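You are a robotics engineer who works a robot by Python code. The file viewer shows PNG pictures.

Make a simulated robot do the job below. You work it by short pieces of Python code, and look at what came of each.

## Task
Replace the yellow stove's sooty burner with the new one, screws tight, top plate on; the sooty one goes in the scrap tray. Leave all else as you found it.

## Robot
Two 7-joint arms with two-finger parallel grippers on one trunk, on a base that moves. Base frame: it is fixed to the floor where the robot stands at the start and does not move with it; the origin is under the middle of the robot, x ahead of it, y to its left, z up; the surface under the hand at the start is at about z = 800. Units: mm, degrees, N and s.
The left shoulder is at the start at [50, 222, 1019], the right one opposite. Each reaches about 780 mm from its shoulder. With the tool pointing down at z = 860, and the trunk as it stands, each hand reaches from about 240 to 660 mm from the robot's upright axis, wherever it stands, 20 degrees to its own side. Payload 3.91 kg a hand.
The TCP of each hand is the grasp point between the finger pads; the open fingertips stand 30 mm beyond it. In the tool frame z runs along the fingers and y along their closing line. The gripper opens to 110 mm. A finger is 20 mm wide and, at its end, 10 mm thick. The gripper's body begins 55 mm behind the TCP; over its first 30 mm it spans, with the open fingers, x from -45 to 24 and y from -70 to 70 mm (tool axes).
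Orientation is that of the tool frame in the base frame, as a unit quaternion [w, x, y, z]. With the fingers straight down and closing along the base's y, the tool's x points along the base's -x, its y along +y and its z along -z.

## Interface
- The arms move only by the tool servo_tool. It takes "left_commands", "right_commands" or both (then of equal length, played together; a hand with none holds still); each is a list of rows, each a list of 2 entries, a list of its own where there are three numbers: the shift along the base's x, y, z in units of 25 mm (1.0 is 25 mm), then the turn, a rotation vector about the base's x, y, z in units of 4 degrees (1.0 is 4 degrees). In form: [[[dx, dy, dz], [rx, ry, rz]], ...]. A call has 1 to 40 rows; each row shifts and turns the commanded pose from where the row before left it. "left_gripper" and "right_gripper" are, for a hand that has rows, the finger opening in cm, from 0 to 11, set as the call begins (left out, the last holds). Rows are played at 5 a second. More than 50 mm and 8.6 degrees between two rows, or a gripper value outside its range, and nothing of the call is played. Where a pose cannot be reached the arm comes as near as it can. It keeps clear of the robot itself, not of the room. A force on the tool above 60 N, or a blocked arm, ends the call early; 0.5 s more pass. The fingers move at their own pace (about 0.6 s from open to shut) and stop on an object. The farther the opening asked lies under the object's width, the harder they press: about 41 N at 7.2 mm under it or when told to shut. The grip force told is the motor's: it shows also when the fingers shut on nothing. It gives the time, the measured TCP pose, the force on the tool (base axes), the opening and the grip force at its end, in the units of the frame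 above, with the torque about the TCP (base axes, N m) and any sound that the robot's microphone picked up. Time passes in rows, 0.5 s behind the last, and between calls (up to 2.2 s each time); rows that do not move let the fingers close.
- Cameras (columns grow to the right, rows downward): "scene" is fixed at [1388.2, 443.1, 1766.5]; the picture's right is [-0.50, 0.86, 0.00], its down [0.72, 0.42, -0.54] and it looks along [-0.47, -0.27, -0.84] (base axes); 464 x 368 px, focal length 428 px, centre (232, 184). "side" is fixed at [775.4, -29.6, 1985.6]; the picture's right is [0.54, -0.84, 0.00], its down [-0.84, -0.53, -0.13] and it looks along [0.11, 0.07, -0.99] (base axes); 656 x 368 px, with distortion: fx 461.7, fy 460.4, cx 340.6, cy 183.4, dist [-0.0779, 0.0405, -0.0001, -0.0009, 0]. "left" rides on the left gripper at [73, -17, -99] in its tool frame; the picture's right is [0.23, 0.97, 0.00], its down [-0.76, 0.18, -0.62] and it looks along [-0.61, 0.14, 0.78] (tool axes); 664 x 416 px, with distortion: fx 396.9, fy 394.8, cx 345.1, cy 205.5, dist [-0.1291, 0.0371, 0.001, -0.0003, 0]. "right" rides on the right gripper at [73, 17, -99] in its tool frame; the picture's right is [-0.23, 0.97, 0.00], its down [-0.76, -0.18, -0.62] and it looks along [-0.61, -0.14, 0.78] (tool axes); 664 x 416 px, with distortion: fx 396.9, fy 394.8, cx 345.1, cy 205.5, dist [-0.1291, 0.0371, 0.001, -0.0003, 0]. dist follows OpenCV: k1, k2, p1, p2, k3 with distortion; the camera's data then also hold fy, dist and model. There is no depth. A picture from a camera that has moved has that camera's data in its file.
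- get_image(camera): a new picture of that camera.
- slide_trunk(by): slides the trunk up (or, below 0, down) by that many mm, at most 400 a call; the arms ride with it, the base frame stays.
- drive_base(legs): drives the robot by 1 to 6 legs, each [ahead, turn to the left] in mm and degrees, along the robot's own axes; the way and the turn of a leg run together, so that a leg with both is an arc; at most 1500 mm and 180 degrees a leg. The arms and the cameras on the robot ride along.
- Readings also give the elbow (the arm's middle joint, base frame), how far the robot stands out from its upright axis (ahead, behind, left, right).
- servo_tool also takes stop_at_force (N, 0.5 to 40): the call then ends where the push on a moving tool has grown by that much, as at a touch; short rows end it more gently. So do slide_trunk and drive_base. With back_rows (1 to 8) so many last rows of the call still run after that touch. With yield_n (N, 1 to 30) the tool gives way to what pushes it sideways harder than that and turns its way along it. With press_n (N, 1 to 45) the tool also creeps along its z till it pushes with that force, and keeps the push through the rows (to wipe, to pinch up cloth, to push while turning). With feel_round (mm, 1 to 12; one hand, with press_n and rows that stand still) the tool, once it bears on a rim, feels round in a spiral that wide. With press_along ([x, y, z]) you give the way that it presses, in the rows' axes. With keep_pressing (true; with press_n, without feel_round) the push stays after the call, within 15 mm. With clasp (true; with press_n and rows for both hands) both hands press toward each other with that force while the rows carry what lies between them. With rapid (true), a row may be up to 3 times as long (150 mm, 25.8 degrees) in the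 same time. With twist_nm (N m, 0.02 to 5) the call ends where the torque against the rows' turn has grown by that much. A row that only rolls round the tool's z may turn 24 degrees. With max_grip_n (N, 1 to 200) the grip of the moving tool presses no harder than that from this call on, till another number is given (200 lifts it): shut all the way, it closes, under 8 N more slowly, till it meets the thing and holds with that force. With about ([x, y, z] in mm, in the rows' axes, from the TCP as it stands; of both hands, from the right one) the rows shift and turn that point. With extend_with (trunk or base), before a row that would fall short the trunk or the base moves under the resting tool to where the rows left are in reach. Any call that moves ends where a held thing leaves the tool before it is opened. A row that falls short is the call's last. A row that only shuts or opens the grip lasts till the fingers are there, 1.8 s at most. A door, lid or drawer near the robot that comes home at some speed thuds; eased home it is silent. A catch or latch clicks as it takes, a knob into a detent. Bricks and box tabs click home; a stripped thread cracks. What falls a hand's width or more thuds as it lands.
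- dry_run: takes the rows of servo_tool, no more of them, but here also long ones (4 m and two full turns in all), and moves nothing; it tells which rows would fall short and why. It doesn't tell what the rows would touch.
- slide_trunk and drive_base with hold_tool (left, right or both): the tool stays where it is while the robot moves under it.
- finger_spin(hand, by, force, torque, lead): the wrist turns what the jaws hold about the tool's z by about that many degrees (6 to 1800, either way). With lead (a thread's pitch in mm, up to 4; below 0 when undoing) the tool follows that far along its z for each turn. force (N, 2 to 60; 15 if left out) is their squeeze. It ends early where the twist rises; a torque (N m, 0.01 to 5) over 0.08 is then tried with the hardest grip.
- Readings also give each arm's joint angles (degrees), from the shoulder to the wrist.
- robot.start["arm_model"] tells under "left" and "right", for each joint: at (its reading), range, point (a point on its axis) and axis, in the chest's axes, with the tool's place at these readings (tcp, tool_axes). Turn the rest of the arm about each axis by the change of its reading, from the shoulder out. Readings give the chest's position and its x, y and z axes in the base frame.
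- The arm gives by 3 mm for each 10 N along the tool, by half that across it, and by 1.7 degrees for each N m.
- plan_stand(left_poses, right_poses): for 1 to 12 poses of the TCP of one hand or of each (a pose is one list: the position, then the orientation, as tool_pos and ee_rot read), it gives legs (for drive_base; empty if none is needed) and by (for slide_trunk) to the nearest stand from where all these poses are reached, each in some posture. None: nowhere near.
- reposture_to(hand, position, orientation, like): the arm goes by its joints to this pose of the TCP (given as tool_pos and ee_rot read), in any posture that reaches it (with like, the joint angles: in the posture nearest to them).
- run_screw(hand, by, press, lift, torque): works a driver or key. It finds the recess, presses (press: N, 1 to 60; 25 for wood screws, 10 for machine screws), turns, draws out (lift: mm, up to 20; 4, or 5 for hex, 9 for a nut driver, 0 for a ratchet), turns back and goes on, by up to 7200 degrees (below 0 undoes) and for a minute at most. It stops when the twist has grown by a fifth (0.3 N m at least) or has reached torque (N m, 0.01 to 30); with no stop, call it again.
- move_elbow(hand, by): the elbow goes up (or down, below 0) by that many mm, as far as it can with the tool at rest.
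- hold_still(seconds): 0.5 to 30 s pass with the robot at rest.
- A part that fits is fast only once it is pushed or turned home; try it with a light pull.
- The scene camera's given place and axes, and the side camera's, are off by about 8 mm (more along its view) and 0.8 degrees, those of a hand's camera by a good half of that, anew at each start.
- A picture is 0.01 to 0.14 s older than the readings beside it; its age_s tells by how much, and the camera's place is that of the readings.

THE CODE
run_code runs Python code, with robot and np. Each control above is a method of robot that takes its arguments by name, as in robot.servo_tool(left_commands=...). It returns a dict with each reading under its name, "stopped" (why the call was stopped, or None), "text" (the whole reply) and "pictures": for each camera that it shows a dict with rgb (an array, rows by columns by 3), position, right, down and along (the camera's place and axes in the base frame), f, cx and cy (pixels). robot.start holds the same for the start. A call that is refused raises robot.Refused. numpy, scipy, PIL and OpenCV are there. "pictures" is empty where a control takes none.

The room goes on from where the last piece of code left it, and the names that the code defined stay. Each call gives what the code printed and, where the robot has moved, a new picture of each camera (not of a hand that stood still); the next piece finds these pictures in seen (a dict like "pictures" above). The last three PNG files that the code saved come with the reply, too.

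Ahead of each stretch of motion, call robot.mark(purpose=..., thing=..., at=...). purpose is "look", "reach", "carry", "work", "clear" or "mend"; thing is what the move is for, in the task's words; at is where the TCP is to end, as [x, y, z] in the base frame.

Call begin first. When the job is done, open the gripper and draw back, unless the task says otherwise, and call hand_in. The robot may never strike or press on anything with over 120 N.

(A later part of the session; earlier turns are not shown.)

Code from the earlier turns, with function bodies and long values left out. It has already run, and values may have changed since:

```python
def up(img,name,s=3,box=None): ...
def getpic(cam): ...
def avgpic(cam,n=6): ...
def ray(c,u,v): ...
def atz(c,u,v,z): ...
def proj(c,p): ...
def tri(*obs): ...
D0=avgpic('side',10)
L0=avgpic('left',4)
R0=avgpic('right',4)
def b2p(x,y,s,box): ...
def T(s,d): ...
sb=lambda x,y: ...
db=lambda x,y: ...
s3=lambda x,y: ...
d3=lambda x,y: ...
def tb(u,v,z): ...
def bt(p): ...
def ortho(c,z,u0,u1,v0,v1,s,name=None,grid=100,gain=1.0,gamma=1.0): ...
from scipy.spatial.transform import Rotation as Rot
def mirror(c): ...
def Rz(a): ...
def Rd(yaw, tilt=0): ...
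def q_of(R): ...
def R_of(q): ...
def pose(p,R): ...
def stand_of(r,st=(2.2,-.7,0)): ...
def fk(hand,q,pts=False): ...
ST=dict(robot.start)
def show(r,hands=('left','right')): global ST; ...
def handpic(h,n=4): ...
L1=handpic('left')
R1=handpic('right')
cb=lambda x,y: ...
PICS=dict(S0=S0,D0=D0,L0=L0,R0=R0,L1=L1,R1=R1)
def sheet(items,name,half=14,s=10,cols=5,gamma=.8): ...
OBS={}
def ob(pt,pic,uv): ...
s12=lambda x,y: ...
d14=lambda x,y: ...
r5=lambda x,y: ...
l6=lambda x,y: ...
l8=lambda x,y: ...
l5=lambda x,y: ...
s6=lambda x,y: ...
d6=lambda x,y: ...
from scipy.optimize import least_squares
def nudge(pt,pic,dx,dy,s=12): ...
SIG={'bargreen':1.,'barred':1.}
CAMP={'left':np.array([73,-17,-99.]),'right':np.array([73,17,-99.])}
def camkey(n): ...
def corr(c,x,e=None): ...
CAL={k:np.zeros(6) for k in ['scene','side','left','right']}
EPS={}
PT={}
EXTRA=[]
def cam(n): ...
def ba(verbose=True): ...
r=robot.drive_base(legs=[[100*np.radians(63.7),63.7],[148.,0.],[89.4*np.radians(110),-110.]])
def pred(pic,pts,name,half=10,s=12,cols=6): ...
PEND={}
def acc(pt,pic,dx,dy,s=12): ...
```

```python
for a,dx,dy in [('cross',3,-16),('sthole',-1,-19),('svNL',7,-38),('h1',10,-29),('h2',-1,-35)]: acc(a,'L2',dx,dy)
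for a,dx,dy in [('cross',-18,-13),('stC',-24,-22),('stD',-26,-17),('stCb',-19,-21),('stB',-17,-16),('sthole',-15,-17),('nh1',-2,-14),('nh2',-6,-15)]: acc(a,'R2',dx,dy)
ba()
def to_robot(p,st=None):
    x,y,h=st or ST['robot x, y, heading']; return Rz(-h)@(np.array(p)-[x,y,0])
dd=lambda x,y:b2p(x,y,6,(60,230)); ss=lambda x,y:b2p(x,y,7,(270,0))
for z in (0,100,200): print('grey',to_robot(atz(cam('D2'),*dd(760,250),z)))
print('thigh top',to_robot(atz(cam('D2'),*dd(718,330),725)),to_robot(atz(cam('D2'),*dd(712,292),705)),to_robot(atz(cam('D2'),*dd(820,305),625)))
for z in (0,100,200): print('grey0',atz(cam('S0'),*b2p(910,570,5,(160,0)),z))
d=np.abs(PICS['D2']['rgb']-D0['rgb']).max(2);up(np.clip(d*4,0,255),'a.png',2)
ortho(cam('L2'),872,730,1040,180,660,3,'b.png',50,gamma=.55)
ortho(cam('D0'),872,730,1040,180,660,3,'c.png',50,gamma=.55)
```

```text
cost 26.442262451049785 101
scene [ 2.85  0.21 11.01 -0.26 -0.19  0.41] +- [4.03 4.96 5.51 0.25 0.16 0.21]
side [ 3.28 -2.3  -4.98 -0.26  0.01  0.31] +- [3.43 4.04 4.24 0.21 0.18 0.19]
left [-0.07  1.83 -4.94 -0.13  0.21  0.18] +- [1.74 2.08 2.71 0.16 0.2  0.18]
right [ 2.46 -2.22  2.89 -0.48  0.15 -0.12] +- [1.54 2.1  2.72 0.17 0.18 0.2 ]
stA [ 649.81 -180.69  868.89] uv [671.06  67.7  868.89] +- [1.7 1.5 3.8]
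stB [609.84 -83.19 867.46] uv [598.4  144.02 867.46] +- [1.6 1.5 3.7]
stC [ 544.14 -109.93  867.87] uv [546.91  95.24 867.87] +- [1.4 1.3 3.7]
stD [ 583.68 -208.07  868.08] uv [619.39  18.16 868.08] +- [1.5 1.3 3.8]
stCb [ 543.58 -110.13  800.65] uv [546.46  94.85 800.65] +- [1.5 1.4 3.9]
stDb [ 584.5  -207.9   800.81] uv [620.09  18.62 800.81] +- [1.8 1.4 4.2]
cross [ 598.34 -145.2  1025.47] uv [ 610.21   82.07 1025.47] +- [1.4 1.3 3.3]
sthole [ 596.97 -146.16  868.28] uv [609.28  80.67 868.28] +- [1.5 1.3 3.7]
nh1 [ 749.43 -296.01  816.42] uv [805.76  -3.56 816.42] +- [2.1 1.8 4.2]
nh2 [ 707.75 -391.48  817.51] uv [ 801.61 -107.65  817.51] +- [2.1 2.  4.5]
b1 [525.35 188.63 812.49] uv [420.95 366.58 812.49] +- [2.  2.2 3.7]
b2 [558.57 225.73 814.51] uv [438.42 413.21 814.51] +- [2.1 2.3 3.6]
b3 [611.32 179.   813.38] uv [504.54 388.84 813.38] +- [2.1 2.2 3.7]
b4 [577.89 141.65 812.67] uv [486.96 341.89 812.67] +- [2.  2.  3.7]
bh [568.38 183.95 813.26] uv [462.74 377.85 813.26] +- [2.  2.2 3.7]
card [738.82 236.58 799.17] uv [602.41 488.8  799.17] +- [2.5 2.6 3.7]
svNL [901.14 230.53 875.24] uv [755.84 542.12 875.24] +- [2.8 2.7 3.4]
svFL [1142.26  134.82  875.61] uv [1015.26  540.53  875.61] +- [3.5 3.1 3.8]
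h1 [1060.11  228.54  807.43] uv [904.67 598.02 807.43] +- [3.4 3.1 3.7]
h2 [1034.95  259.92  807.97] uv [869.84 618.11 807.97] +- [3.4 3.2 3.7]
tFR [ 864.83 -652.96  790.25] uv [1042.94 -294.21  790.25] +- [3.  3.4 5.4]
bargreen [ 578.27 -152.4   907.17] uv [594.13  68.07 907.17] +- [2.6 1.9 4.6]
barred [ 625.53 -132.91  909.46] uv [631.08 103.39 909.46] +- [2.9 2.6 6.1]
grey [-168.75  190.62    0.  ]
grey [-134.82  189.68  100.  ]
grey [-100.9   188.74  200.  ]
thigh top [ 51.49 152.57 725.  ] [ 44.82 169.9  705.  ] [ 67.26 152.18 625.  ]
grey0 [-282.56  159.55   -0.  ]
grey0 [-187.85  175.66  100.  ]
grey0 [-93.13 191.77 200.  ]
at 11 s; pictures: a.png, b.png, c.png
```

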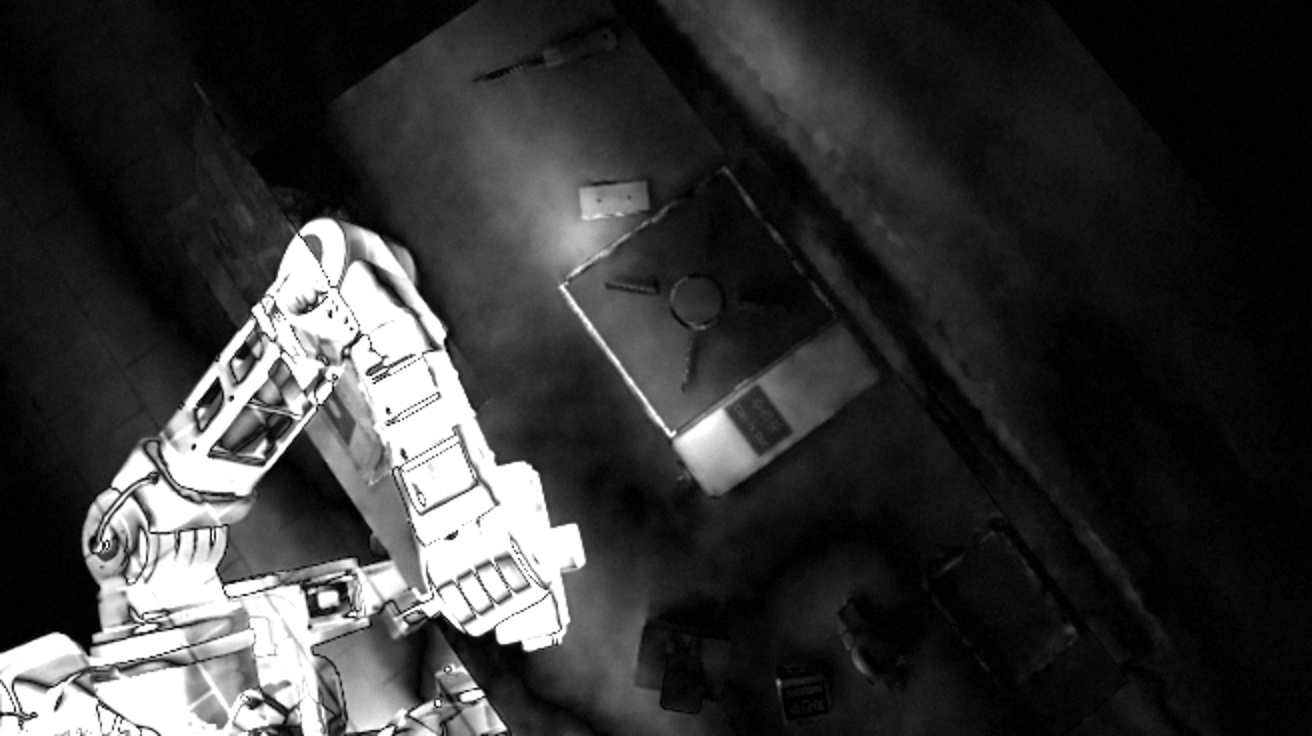

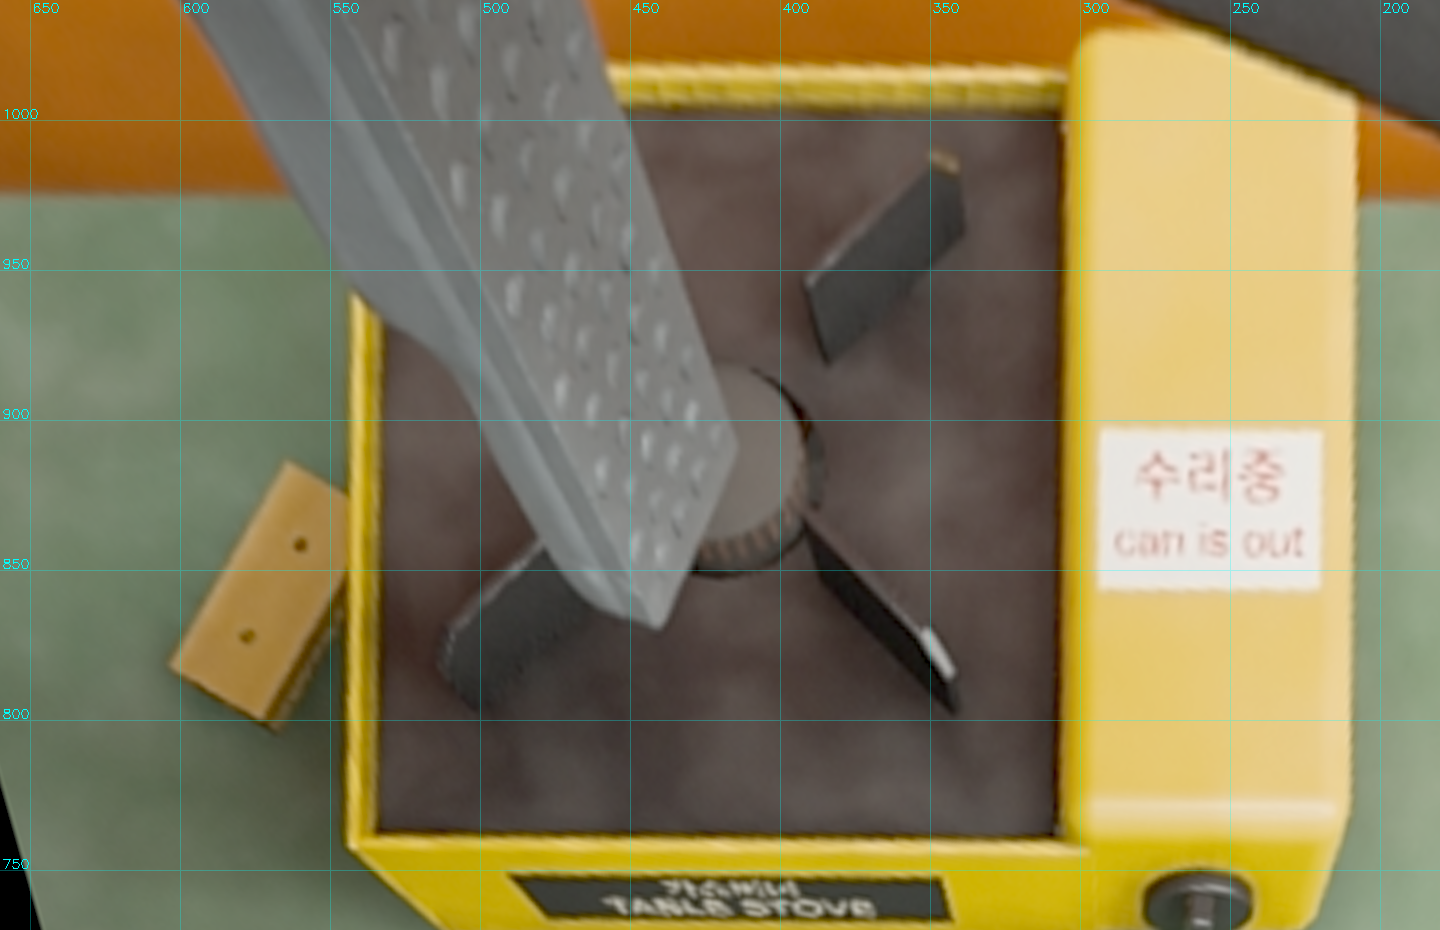

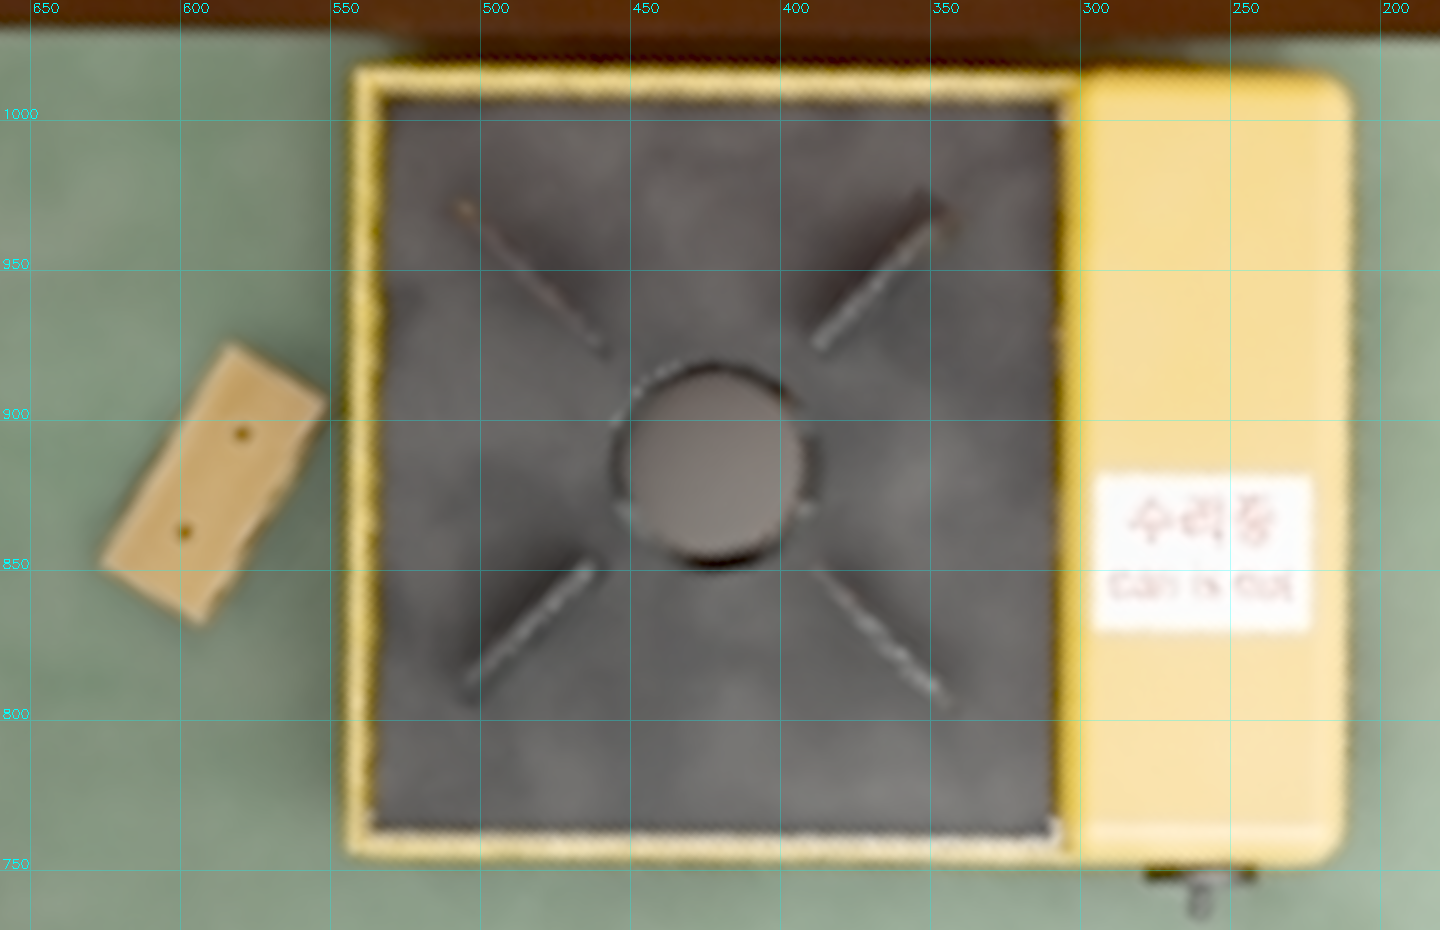

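```python
from scipy.spatial.transform import Slerp
from scipy.ndimage import gaussian_filter1d
def meas(h): return np.array(ST[h+'_tool_pos'],float),R_of(ST[h+'_ee_rot'])
EST={h:meas(h) for h in('left','right')}
def resync(*hs):
    for h in hs or ('left','right'): EST[h]=meas(h)
def path(start,wps,v=30,w=6,blend=15,n=None):
    Ps=[np.array(start[0],float)];Rs=[start[1]]
    for p,R in wps: Ps.append(np.array(p,float));Rs.append(Rs[-1] if R is None else R)
    s=[0]
    for i in range(1,len(Ps)):
        a=np.degrees(Rot.from_matrix(Rs[i]@Rs[i-1].T).magnitude());s.append(s[-1]+max(np.linalg.norm(Ps[i]-Ps[i-1])/v,a/w,1e-3))
    s=np.array(s);N=2000;g=np.linspace(0,s[-1],N)
    Pd=np.stack([np.interp(g,s,[p[k] for p in Ps]) for k in range(3)],1)
    if len(wps)>1 and blend:
        sg=blend/v/(g[1]);ext=np.vstack([2*Pd[0]-Pd[:0:-1],Pd,2*Pd[-1]-Pd[-2::-1]]);Pd=gaussian_filter1d(ext,min(sg,N/5),axis=0)[N-1:2*N-1]
    if n is None: n=int(np.ceil(s[-1]))+(2 if s[-1]>1 else 0)
    vel=np.minimum(1,np.minimum(np.arange(1,n+1),np.arange(n,0,-1))/3);ts=np.concatenate([[0],np.cumsum(vel)]);ts=np.clip(ts/ts[-1]*s[-1],0,s[-1])
    Pp=np.stack([np.interp(ts,g,Pd[:,k]) for k in range(3)],1);Pp[0]=Ps[0];Pp[-1]=Ps[-1]
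    Rr=Slerp(s,Rot.from_matrix(Rs))(ts)
    rows=[[((Pp[i+1]-Pp[i])/25).tolist(),(np.degrees((Rr[i+1]*Rr[i].inv()).as_rotvec())/4).tolist()] for i in range(n)]
    return rows,(Ps[-1],Rs[-1])
ZR=[[0,0,0],[0,0,0]]
def move(left=None,right=None,v=30,w=6,blend=15,dry=False,hold=0,**kw):
    W={h:x for h,x in (('left',left),('right',right)) if x}
    n=max(len(path(EST[h],W[h],v,w,blend)[0]) for h in W);args={};ends={}
    for h in W:
        rows,ends[h]=path(EST[h],W[h],v,w,blend,n);args[h+'_commands']=rows+[ZR]*hold
    if dry:
        r=robot.dry_run(**args);print('dry',n,r['text']);return r
    r=robot.servo_tool(**args,**kw);show(r,tuple(W))
    for h in W:
        p,R=meas(h);e=p-ends[h][0];er=Rot.from_matrix(R@ends[h][1].T).as_rotvec()
        print('  err',h,e,np.degrees(er))
        if r['stopped'] or np.linalg.norm(e)>5 or 'press_n' in kw or 'yield_n' in kw: EST[h]=(p,R)
        else: EST[h]=(ends[h][0]+.3*e,Rot.from_rotvec(.3*er).as_matrix()@ends[h][1])
    return r
def mk(purpose,thing,at): robot.mark(purpose=purpose,thing=thing,at=[round(float(x),1) for x in at])
for a,b in [('stC','stB'),('stD','stA'),('stD','stC'),('stA','stB'),('bargreen','barred')]:
    d=PT[b]-PT[a];print(np.degrees(np.arctan2(d[1],d[0])),np.linalg.norm(d))
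DRV=np.array([598.0,-145.5,1025.5]);RDRV=Rd(-67.8)
wp=[(DRV+[0,0,105],RDRV),(DRV+[0,0,52],RDRV)]
r=move(left=wp,dry=True)
```

```text
22.152389413429013 70.93034374653972
22.494994982399977 71.58704303205492
111.94172831950524 105.80456135183023
112.2953763620855 105.38562748468281
22.410202648961604 51.173474427459446
dry 11 every row is in reach
at 11 s; pictures: scene, side
```

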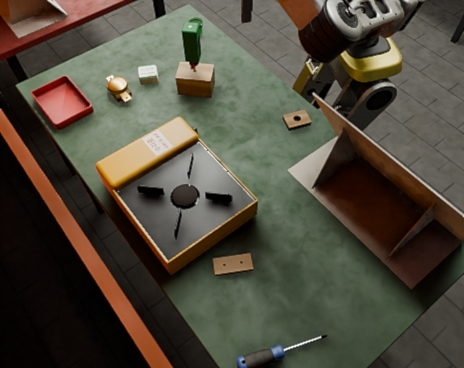

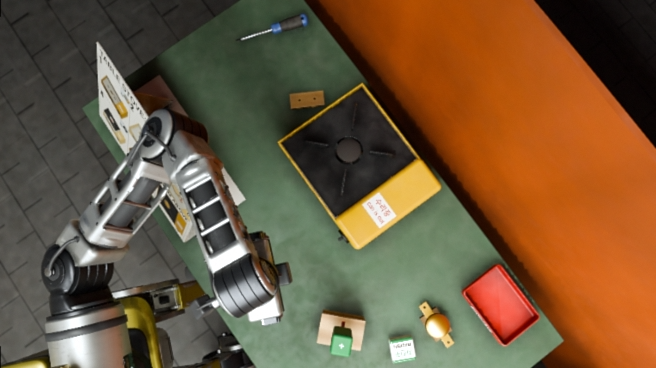

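```python
mk('reach','electric screwdriver',DRV+[0,0,-22])
r=move(left=wp,left_gripper=7.0)
PICS['L3']=handpic('left');up(PICS['L3']['rgb'],'a.png',2)
pred('L3',['cross','stA','stB','stC','sthole','stCb'],'b.png')
```

```text
t 14.1 stopped: None
left pos [597.4, -144.3, 1077.0] uv [ 609.01   82.56 1077.  ] z [0.0006, 0.0044, -1.0] yaw -67.4 F [-0.5, -1.0, 0.2] T [0.02, 0.0, -0.03] w 70.0 g 0.1 q [103.6, 4.0, -94.2, 73.5, -76.1, 90.9, -133.2] elb [ 605.71  369.35 1257.7 ]
base [299.3, 205.9, -45.1] chest [299.1, 207.9, 1189.7] {"left joints allow a turn about the tool's z of": [40.0, -330.0]}
  err left [-0.6  1.2 -0.5] [ 0.25 -0.03  0.39]
at 14 s; pictures: scene, left, side, a.png, b.png
```

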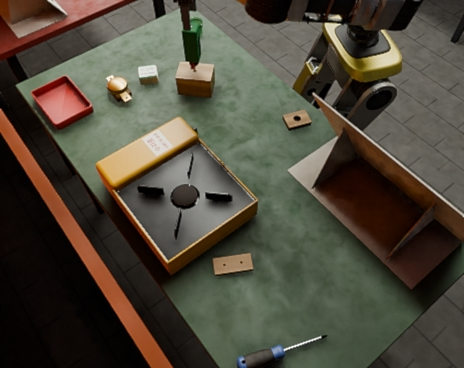

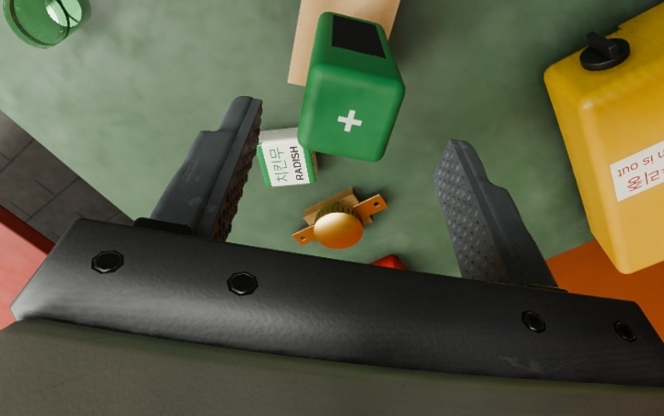

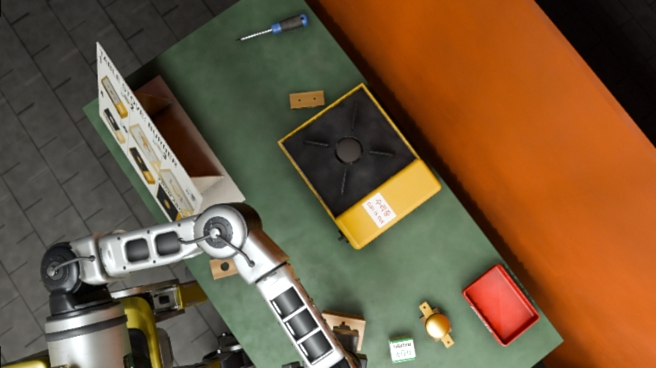

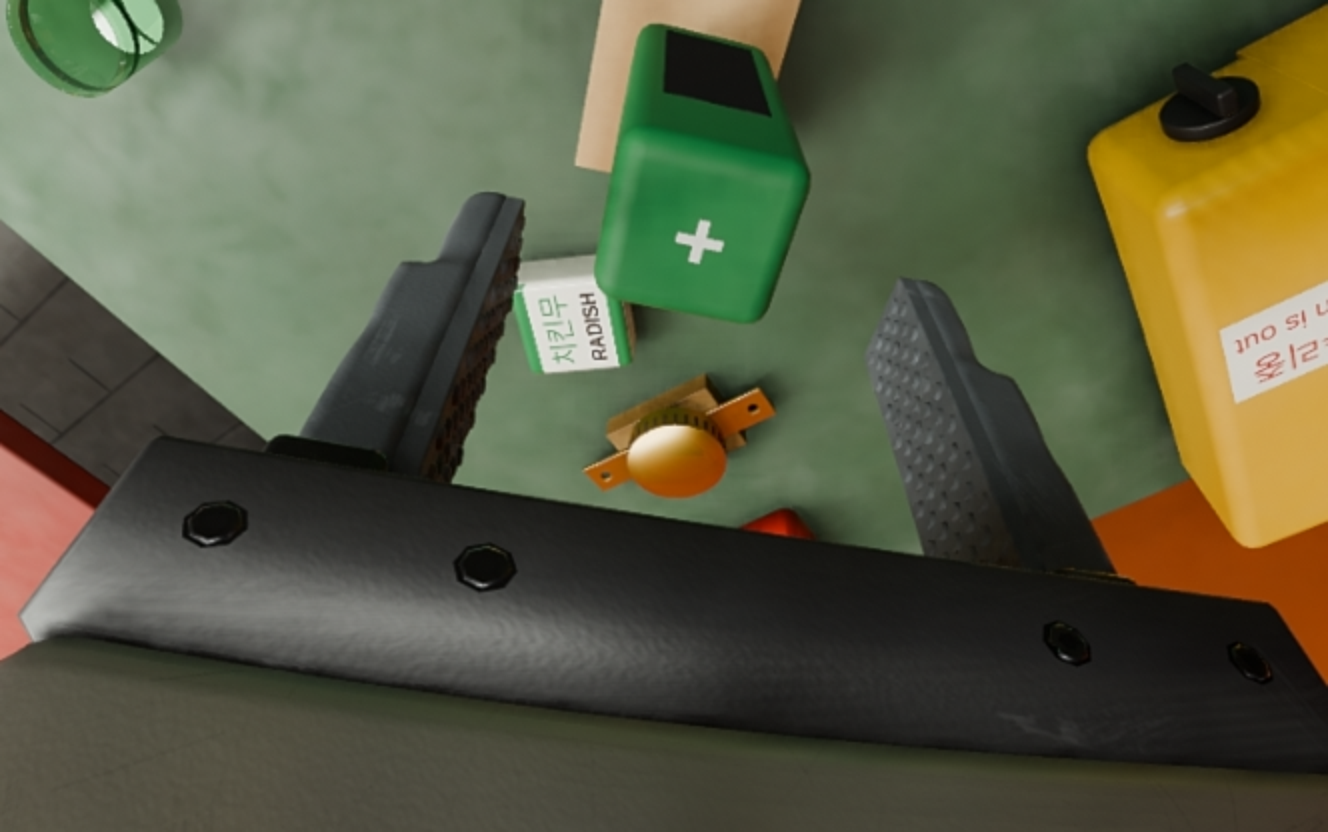

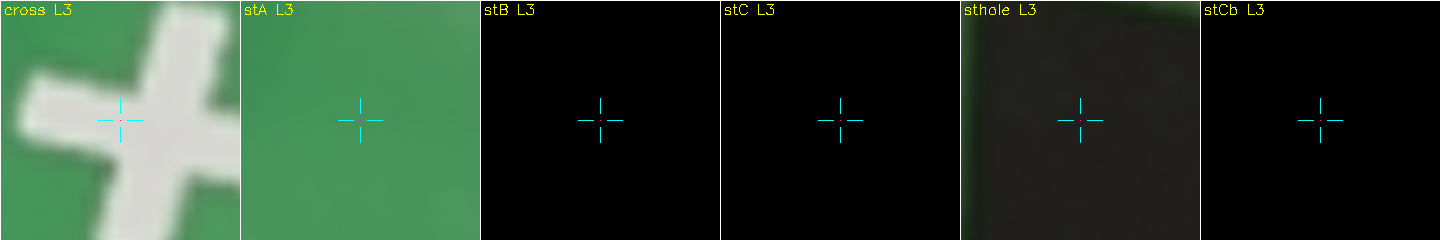

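```python
acc('cross','L3',45,8)
it=pred('L3',['stD','nh1','nh2'],None)
it+=[('f',PICS['L3'],262,99.5),('f',PICS['L3'],450.5,138.5),('f',PICS['L3'],432.5,176),('f',L1,206.5,89),('f',L1,495.5,148.5),('f',L1,476,186),('f',R1,190.5,160),('f',R1,498.5,96),('f',R1,212,197),('f',R1,498.5,138)]
sheet(it,'a.png',10,12,6)
```

```text
at 14 s; pictures: a.png
```

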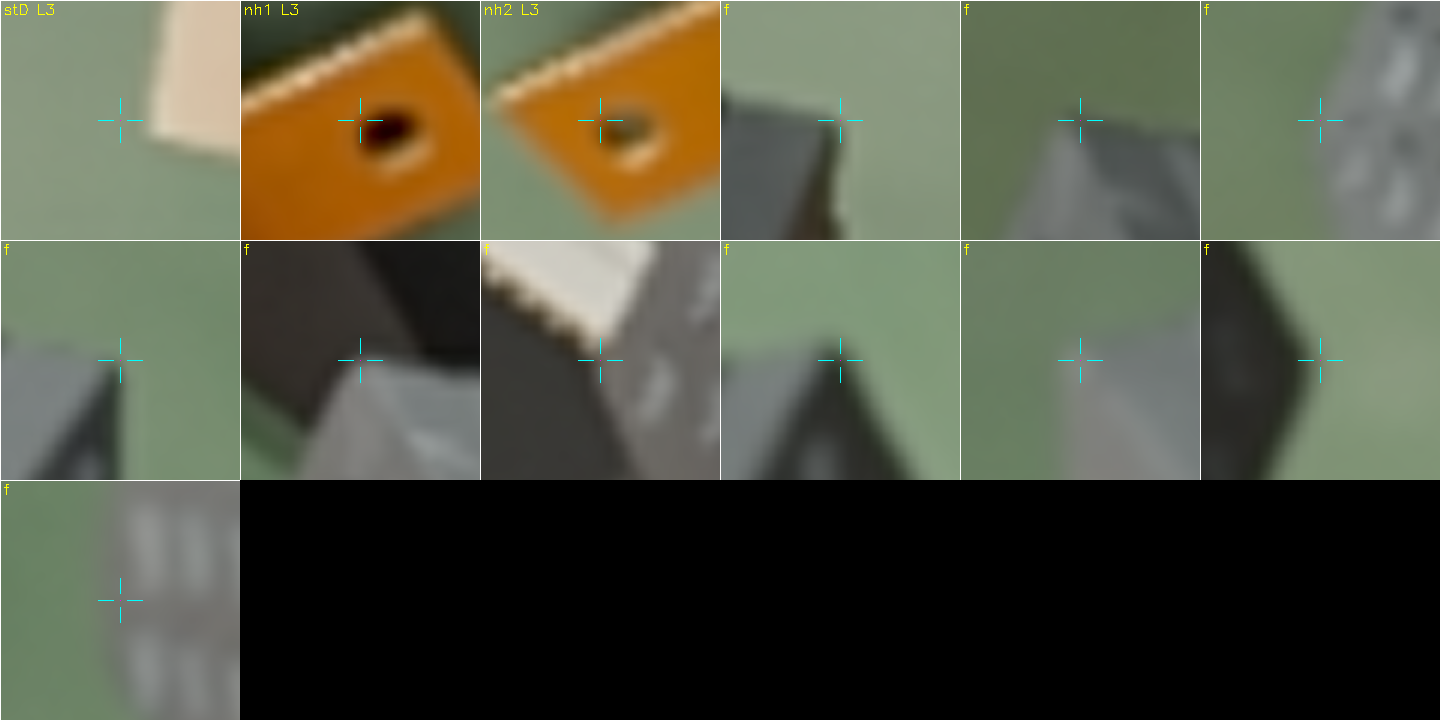

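```python
acc('stD','L3',27,17);acc('nh1','L3',32,18);acc('nh2','L3',28,17)
def nomcam(h):
    p=L0 if h=='left' else R0;m={k:p[k] for k in('f','fy','cx','cy','dist')};s=1 if h=='left' else -1
    al=np.array([-.6068,.1415*s,.7822]);al/=np.linalg.norm(al);ri=np.cross(al,[0,0,1.]);ri/=np.linalg.norm(ri)
    m.update(position=CAMP[h],along=al,right=ri,down=np.cross(al,ri));return m
print(nomcam('left'),nomcam('right'))
def toolcam(h): return corr(nomcam(h),CAL[h])
FING={'left':[((10,-35,30),(262.1,99.2)),((10,35,30),(449.5,137.5)),((-10,35,30),(432.3,175)),((10,-55,30),(206.7,89)),((10,55,30),(495.2,148.1)),((-10,55,30),(475.6,185.3))],
      'right':[((10,-55,30),(190.2,158)),((10,55,30),(497.5,95)),((-10,-55,30),(212,197.3))]}
for h in FING:
    for p,uv in FING[h]: print(h,p,proj(toolcam(h),p)-uv)
def fres():
    return np.concatenate([((proj(toolcam(h),[p for p,_ in FING[h]])-np.array([uv for _,uv in FING[h]]))/1.5).ravel() for h in FING])
EXTRA[:]=[fres]
ba()
for h in FING:
    for p,uv in FING[h]: print(h,p,proj(toolcam(h),p)-uv)
print(EPS['L3'],EST['left'][0])
def intool(n,P):
    c=cam(n);t=toolcam(c['hand']);B=np.stack([c['right'],c['down'],c['along']],1);Bt=np.stack([t['right'],t['down'],t['along']],1)
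    return Bt@B.T@(np.array(P)-c['position'])+t['position']
def toolpose(n):
    c=cam(n);t=toolcam(c['hand']);B=np.stack([c['right'],c['down'],c['along']],1);Bt=np.stack([t['right'],t['down'],t['along']],1)
    R=B@Bt.T;return c['position']-R@t['position'],R
print(intool('L3',PT['cross']),intool('L3',PT['sthole']),toolpose('L3'))
```

```text
{'f': 396.9, 'fy': 394.8, 'cx': 345.1, 'cy': 205.5, 'dist': array([-0.13,  0.04,  0.  , -0.  ,  0.  ]), 'position': array([ 73., -17., -99.]), 'along': array([-0.61,  0.14,  0.78]), 'right': array([ 0.23,  0.97, -0.  ]), 'down': array([-0.76,  0.18, -0.62])} {'f': 396.9, 'fy': 394.8, 'cx': 345.1, 'cy': 205.5, 'dist': array([-0.13,  0.04,  0.  , -0.  ,  0.  ]), 'position': array([ 73.,  17., -99.]), 'along': array([-0.61, -0.14,  0.78]), 'right': array([-0.23,  0.97,  0.  ]), 'down': array([-0.76, -0.18, -0.62])}
left (10, -35, 30) [-6.57  2.85]
left (10, 35, 30) [-11.72   2.45]
left (-10, 35, 30) [-11.86   5.98]
left (10, -55, 30) [-6.23  2.57]
left (10, 55, 30) [-10.77   2.36]
left (-10, 55, 30) [-11.13   4.45]
right (10, -55, 30) [-0.89 -1.92]
right (10, 55, 30) [-8.95 -0.78]
right (-10, -55, 30) [-0.62 -0.55]
cost 38.21906005073148 127
scene [-1.2  -1.68 18.34 -0.24 -0.2   0.67] +- [3.17 4.74 3.63 0.22 0.15 0.16]
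side [ 3.59  1.08  0.05 -0.25  0.17  0.51] +- [3.14 3.54 2.47 0.19 0.17 0.13]
left [-3.04  2.52 -1.8  -0.08 -0.01  0.43] +- [0.44 0.41 0.69 0.11 0.13 0.11]
right [ 1.01 -3.35  5.91 -0.63  0.09 -0.03] +- [0.54 0.5  0.75 0.13 0.13 0.13]
stA [ 649.27 -183.38  868.76] uv [671.53  64.99 868.76] +- [1.1 0.9 1.7]
stB [609.75 -86.2  866.95] uv [599.41 141.18 866.95] +- [1.  0.8 1.6]
stC [ 544.28 -112.68  867.35] uv [548.03  92.73 867.35] +- [0.8 0.7 1.5]
stD [ 583.29 -210.61  867.81] uv [619.95  15.66 867.81] +- [0.9 0.8 1.6]
stCb [ 543.76 -112.96  800.38] uv [547.65  92.27 800.38] +- [0.9 0.8 1.7]
stDb [ 583.76 -210.21  801.19] uv [620.24  16.2  801.19] +- [1.3 1.  2.1]
cross [ 597.8  -147.71 1024.49] uv [ 610.62   79.53 1024.49] +- [0.7 0.6 1. ]
sthole [ 596.5  -148.8   868.04] uv [609.8   78.04 868.04] +- [0.9 0.8 1.5]
nh1 [ 748.36 -298.42  817.2 ] uv [805.64  -6.19 817.2 ] +- [1.4 1.3 2. ]
nh2 [ 706.47 -393.34  818.17] uv [ 801.09 -109.84  818.17] +- [1.4 1.6 2.2]
b1 [527.15 184.53 812.25] uv [424.11 363.42 812.25] +- [1.1 0.9 1.8]
b2 [560.38 221.26 814.24] uv [441.72 409.7  814.24] +- [1.2 1.  1.7]
b3 [612.6  174.49 813.09] uv [507.37 385.1  813.09] +- [1.3 1.  1.7]
b4 [579.16 137.51 812.41] uv [489.64 338.5  812.41] +- [1.2 0.9 1.7]
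bh [569.92 179.65 813.  ] uv [465.73 374.4  813.  ] +- [1.2 0.9 1.7]
card [739.67 231.23 798.92] uv [605.15 484.12 798.92] +- [1.6 1.3 1.8]
svNL [901.12 224.89 874.97] uv [757.87 536.86 874.97] +- [1.7 1.4 1.8]
svFL [1140.59  128.82  875.7 ] uv [1015.88  534.34  875.7 ] +- [2.3 1.8 2.5]
h1 [1059.28  222.14  807.5 ] uv [906.23 591.75 807.5 ] +- [2.2 1.7 2. ]
h2 [1034.39  253.49  808.07] uv [871.65 611.91 808.07] +- [2.2 1.7 2. ]
tFR [ 861.66 -654.26  792.12] uv [1040.46 -296.57  792.12] +- [2.1 3.  3.6]
bargreen [ 577.98 -155.01  906.69] uv [594.81  65.53 906.69] +- [2.3 1.6 3.1]
barred [ 625.32 -135.67  909.2 ] uv [631.89 100.75 909.2 ] +- [2.6 2.3 5.1]
left (10, -35, 30) [ 0.9  -0.63]
left (10, 35, 30) [-0.82 -0.71]
left (-10, 35, 30) [-1.73  3.86]
left (10, -55, 30) [ 0.01 -0.95]
left (10, 55, 30) [ 0.76 -0.7 ]
left (-10, 55, 30) [-0.41  2.36]
right (10, -55, 30) [ 0.12 -0.66]
right (10, 55, 30) [-1.02 -1.09]
right (-10, -55, 30) [0.89 1.33]
[-0.12  0.2  -0.12  0.02  0.04 -0.03] [ 597.82 -145.14 1077.35]
[-2.63 -0.29 52.74] [ -3.31  -2.14 209.19] (array([ 597.  , -145.26, 1077.24]), array([[-0.38,  0.92,  0.  ],
       [ 0.92,  0.38,  0.  ],
       [ 0.  ,  0.  , -1.  ]]))
at 14 s; pictures: none, as the robot has not moved
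```

```python
EST['left']=((EST['left'][0]+toolpose('L3')[0])/2,EST['left'][1])
GD=np.array([597.5,-147.9,1002.5])
mk('reach','electric screwdriver',GD)
r=move(left=[(GD,RDRV)],v=22)
def grip(h,cm,n=1,**kw):
    r=robot.servo_tool(**{h+'_commands':[ZR]*n,h+'_gripper':cm},**kw);show(r,(h,));return r
r=grip('left',0,3)
PICS['L4']=handpic('left');up(PICS['L4']['rgb'],'a.png',2)
```

```text
t 15.7 stopped: None
left pos [599.9, -147.2, 1000.4] uv [ 612.39   80.77 1000.4 ] z [0.0006, 0.0044, -1.0] yaw -67.8 F [0.1, -0.2, 0.5] T [0.02, 0.0, 0.01] w 70.0 g 0.0 q [97.4, 4.0, -100.2, 75.0, -80.3, 82.8, -133.0] elb [ 611.03  366.71 1224.  ]
base [299.3, 205.9, -45.1] chest [299.1, 207.8, 1189.3] {"left joints allow a turn about the tool's z of": [40.0, -330.0]}
  err left [ 2.4  0.7 -2.1] [ 0.25 -0.03 -0.03]
t 16.8 stopped: None
left pos [598.9, -147.7, 1001.9] uv [ 611.64   79.94 1001.9 ] z [-0.0033, 0.0022, -1.0] yaw -68.0 F [-1.0, -0.1, 0.2] T [-0.11, 0.23, -0.02] w 41.7 g 40.9 q [97.4, 4.0, -100.0, 75.0, -80.2, 82.8, -133.0] elb [ 611.03  366.71 1224.  ]
base [299.3, 205.9, -45.1] chest [299.0, 207.8, 1189.3] {'left_mean force': [-0.54, -0.53, -0.11], 'right_mean force': [0.02, 0.13, 0.07], "left joints allow a turn about the tool's z of": [40.0, -330.0]}
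at 17 s; pictures: scene, left, side, a.png
```

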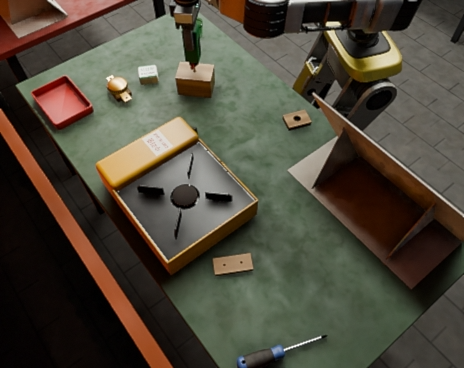

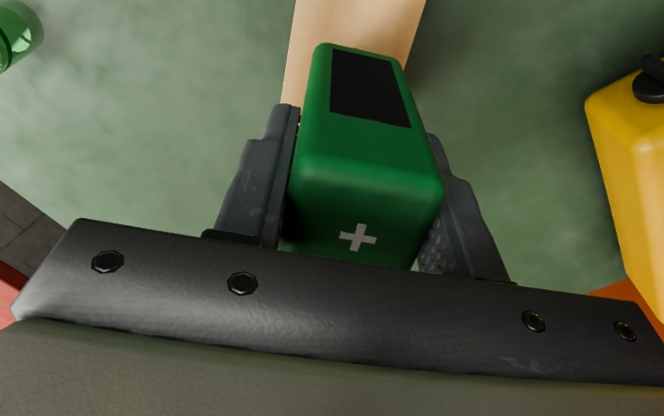

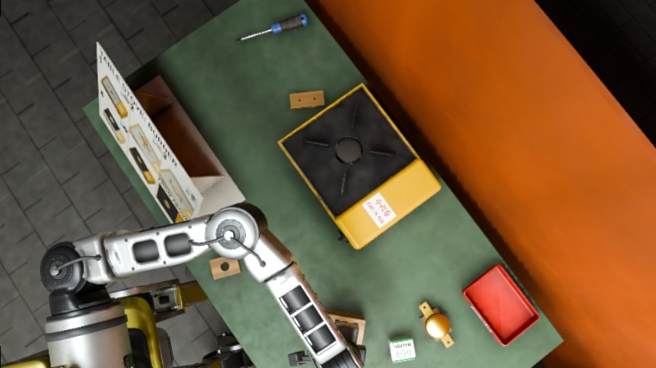

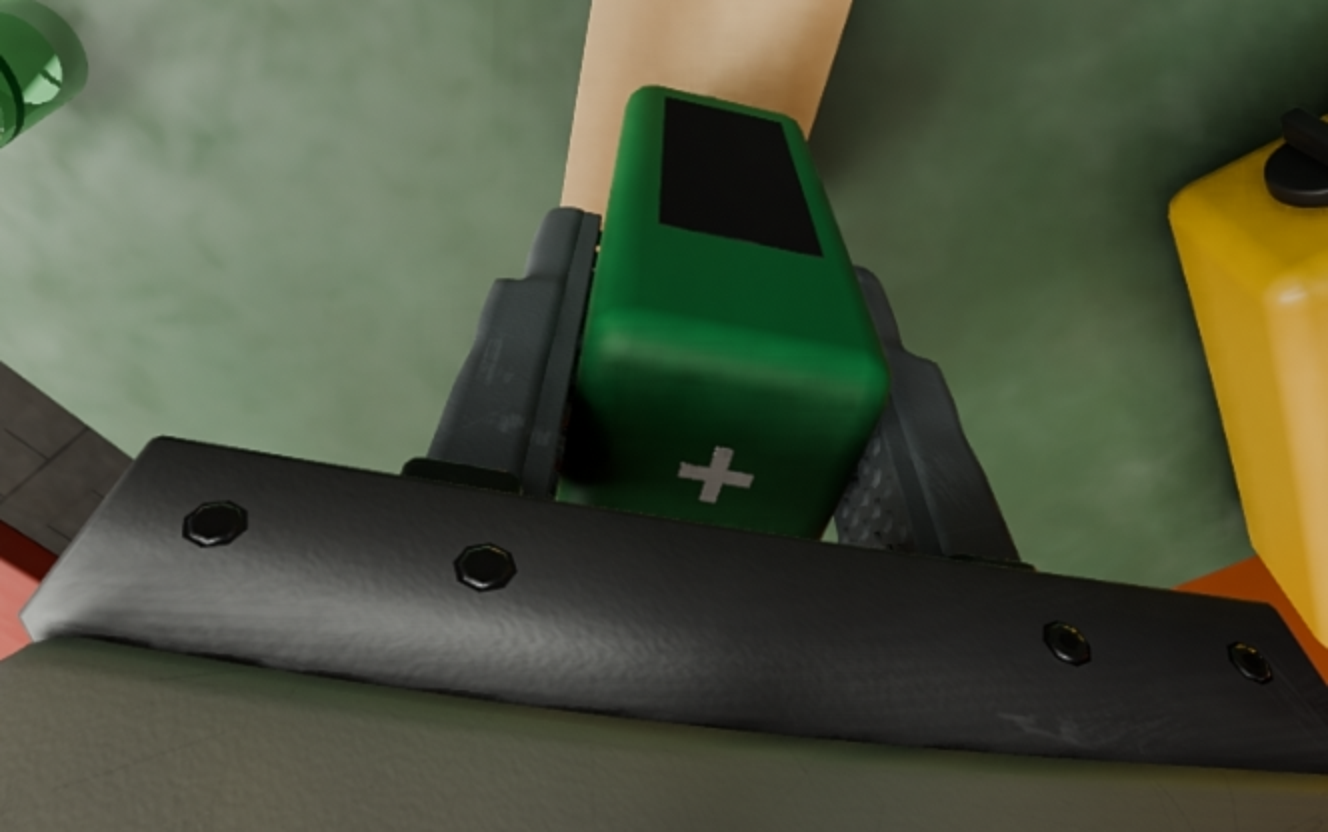

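```python
GD_MEAS=meas('left')
mk('carry','electric screwdriver',GD+[0,0,105])
p0=EST['left'][0].copy();R0_=EST['left'][1]
r=move(left=[(p0+[-.8,-.4,10],None),(p0+[-.8,-.4,105],None)],v=16,blend=0)
PICS['L5']=handpic('left');PICS['S5']=avgpic('scene',5);PICS['R5']=handpic('right')
up(PICS['L5']['rgb'],'a.png',8,(290,0,430,90));up(PICS['S5']['rgb'],'b.png',10,(160,0,230,100));up(PICS['R5']['rgb'],'c.png',5,(390,20,580,200))
```

```text
t 18.9 stopped: None
left pos [598.1, -148.7, 1107.2] uv [ 611.26   78.72 1107.2 ] z [-0.0006, -0.0044, -1.0] yaw -68.1 F [-0.7, 0.2, -2.9] T [0.01, -0.04, 0.02] w 41.7 g 41.3 q [106.6, 3.2, -92.9, 71.0, -73.7, 93.4, -134.9] elb [ 601.26  365.9  1272.9 ]
base [299.3, 205.9, -45.1] chest [299.2, 207.7, 1189.3] {"left joints allow a turn about the tool's z of": [30.0, -330.0]}
  err left [ 0.68 -0.61  0.33] [-0.33  0.04 -0.27]
at 19 s; pictures: scene, left, side, a.png, b.png, c.png
```

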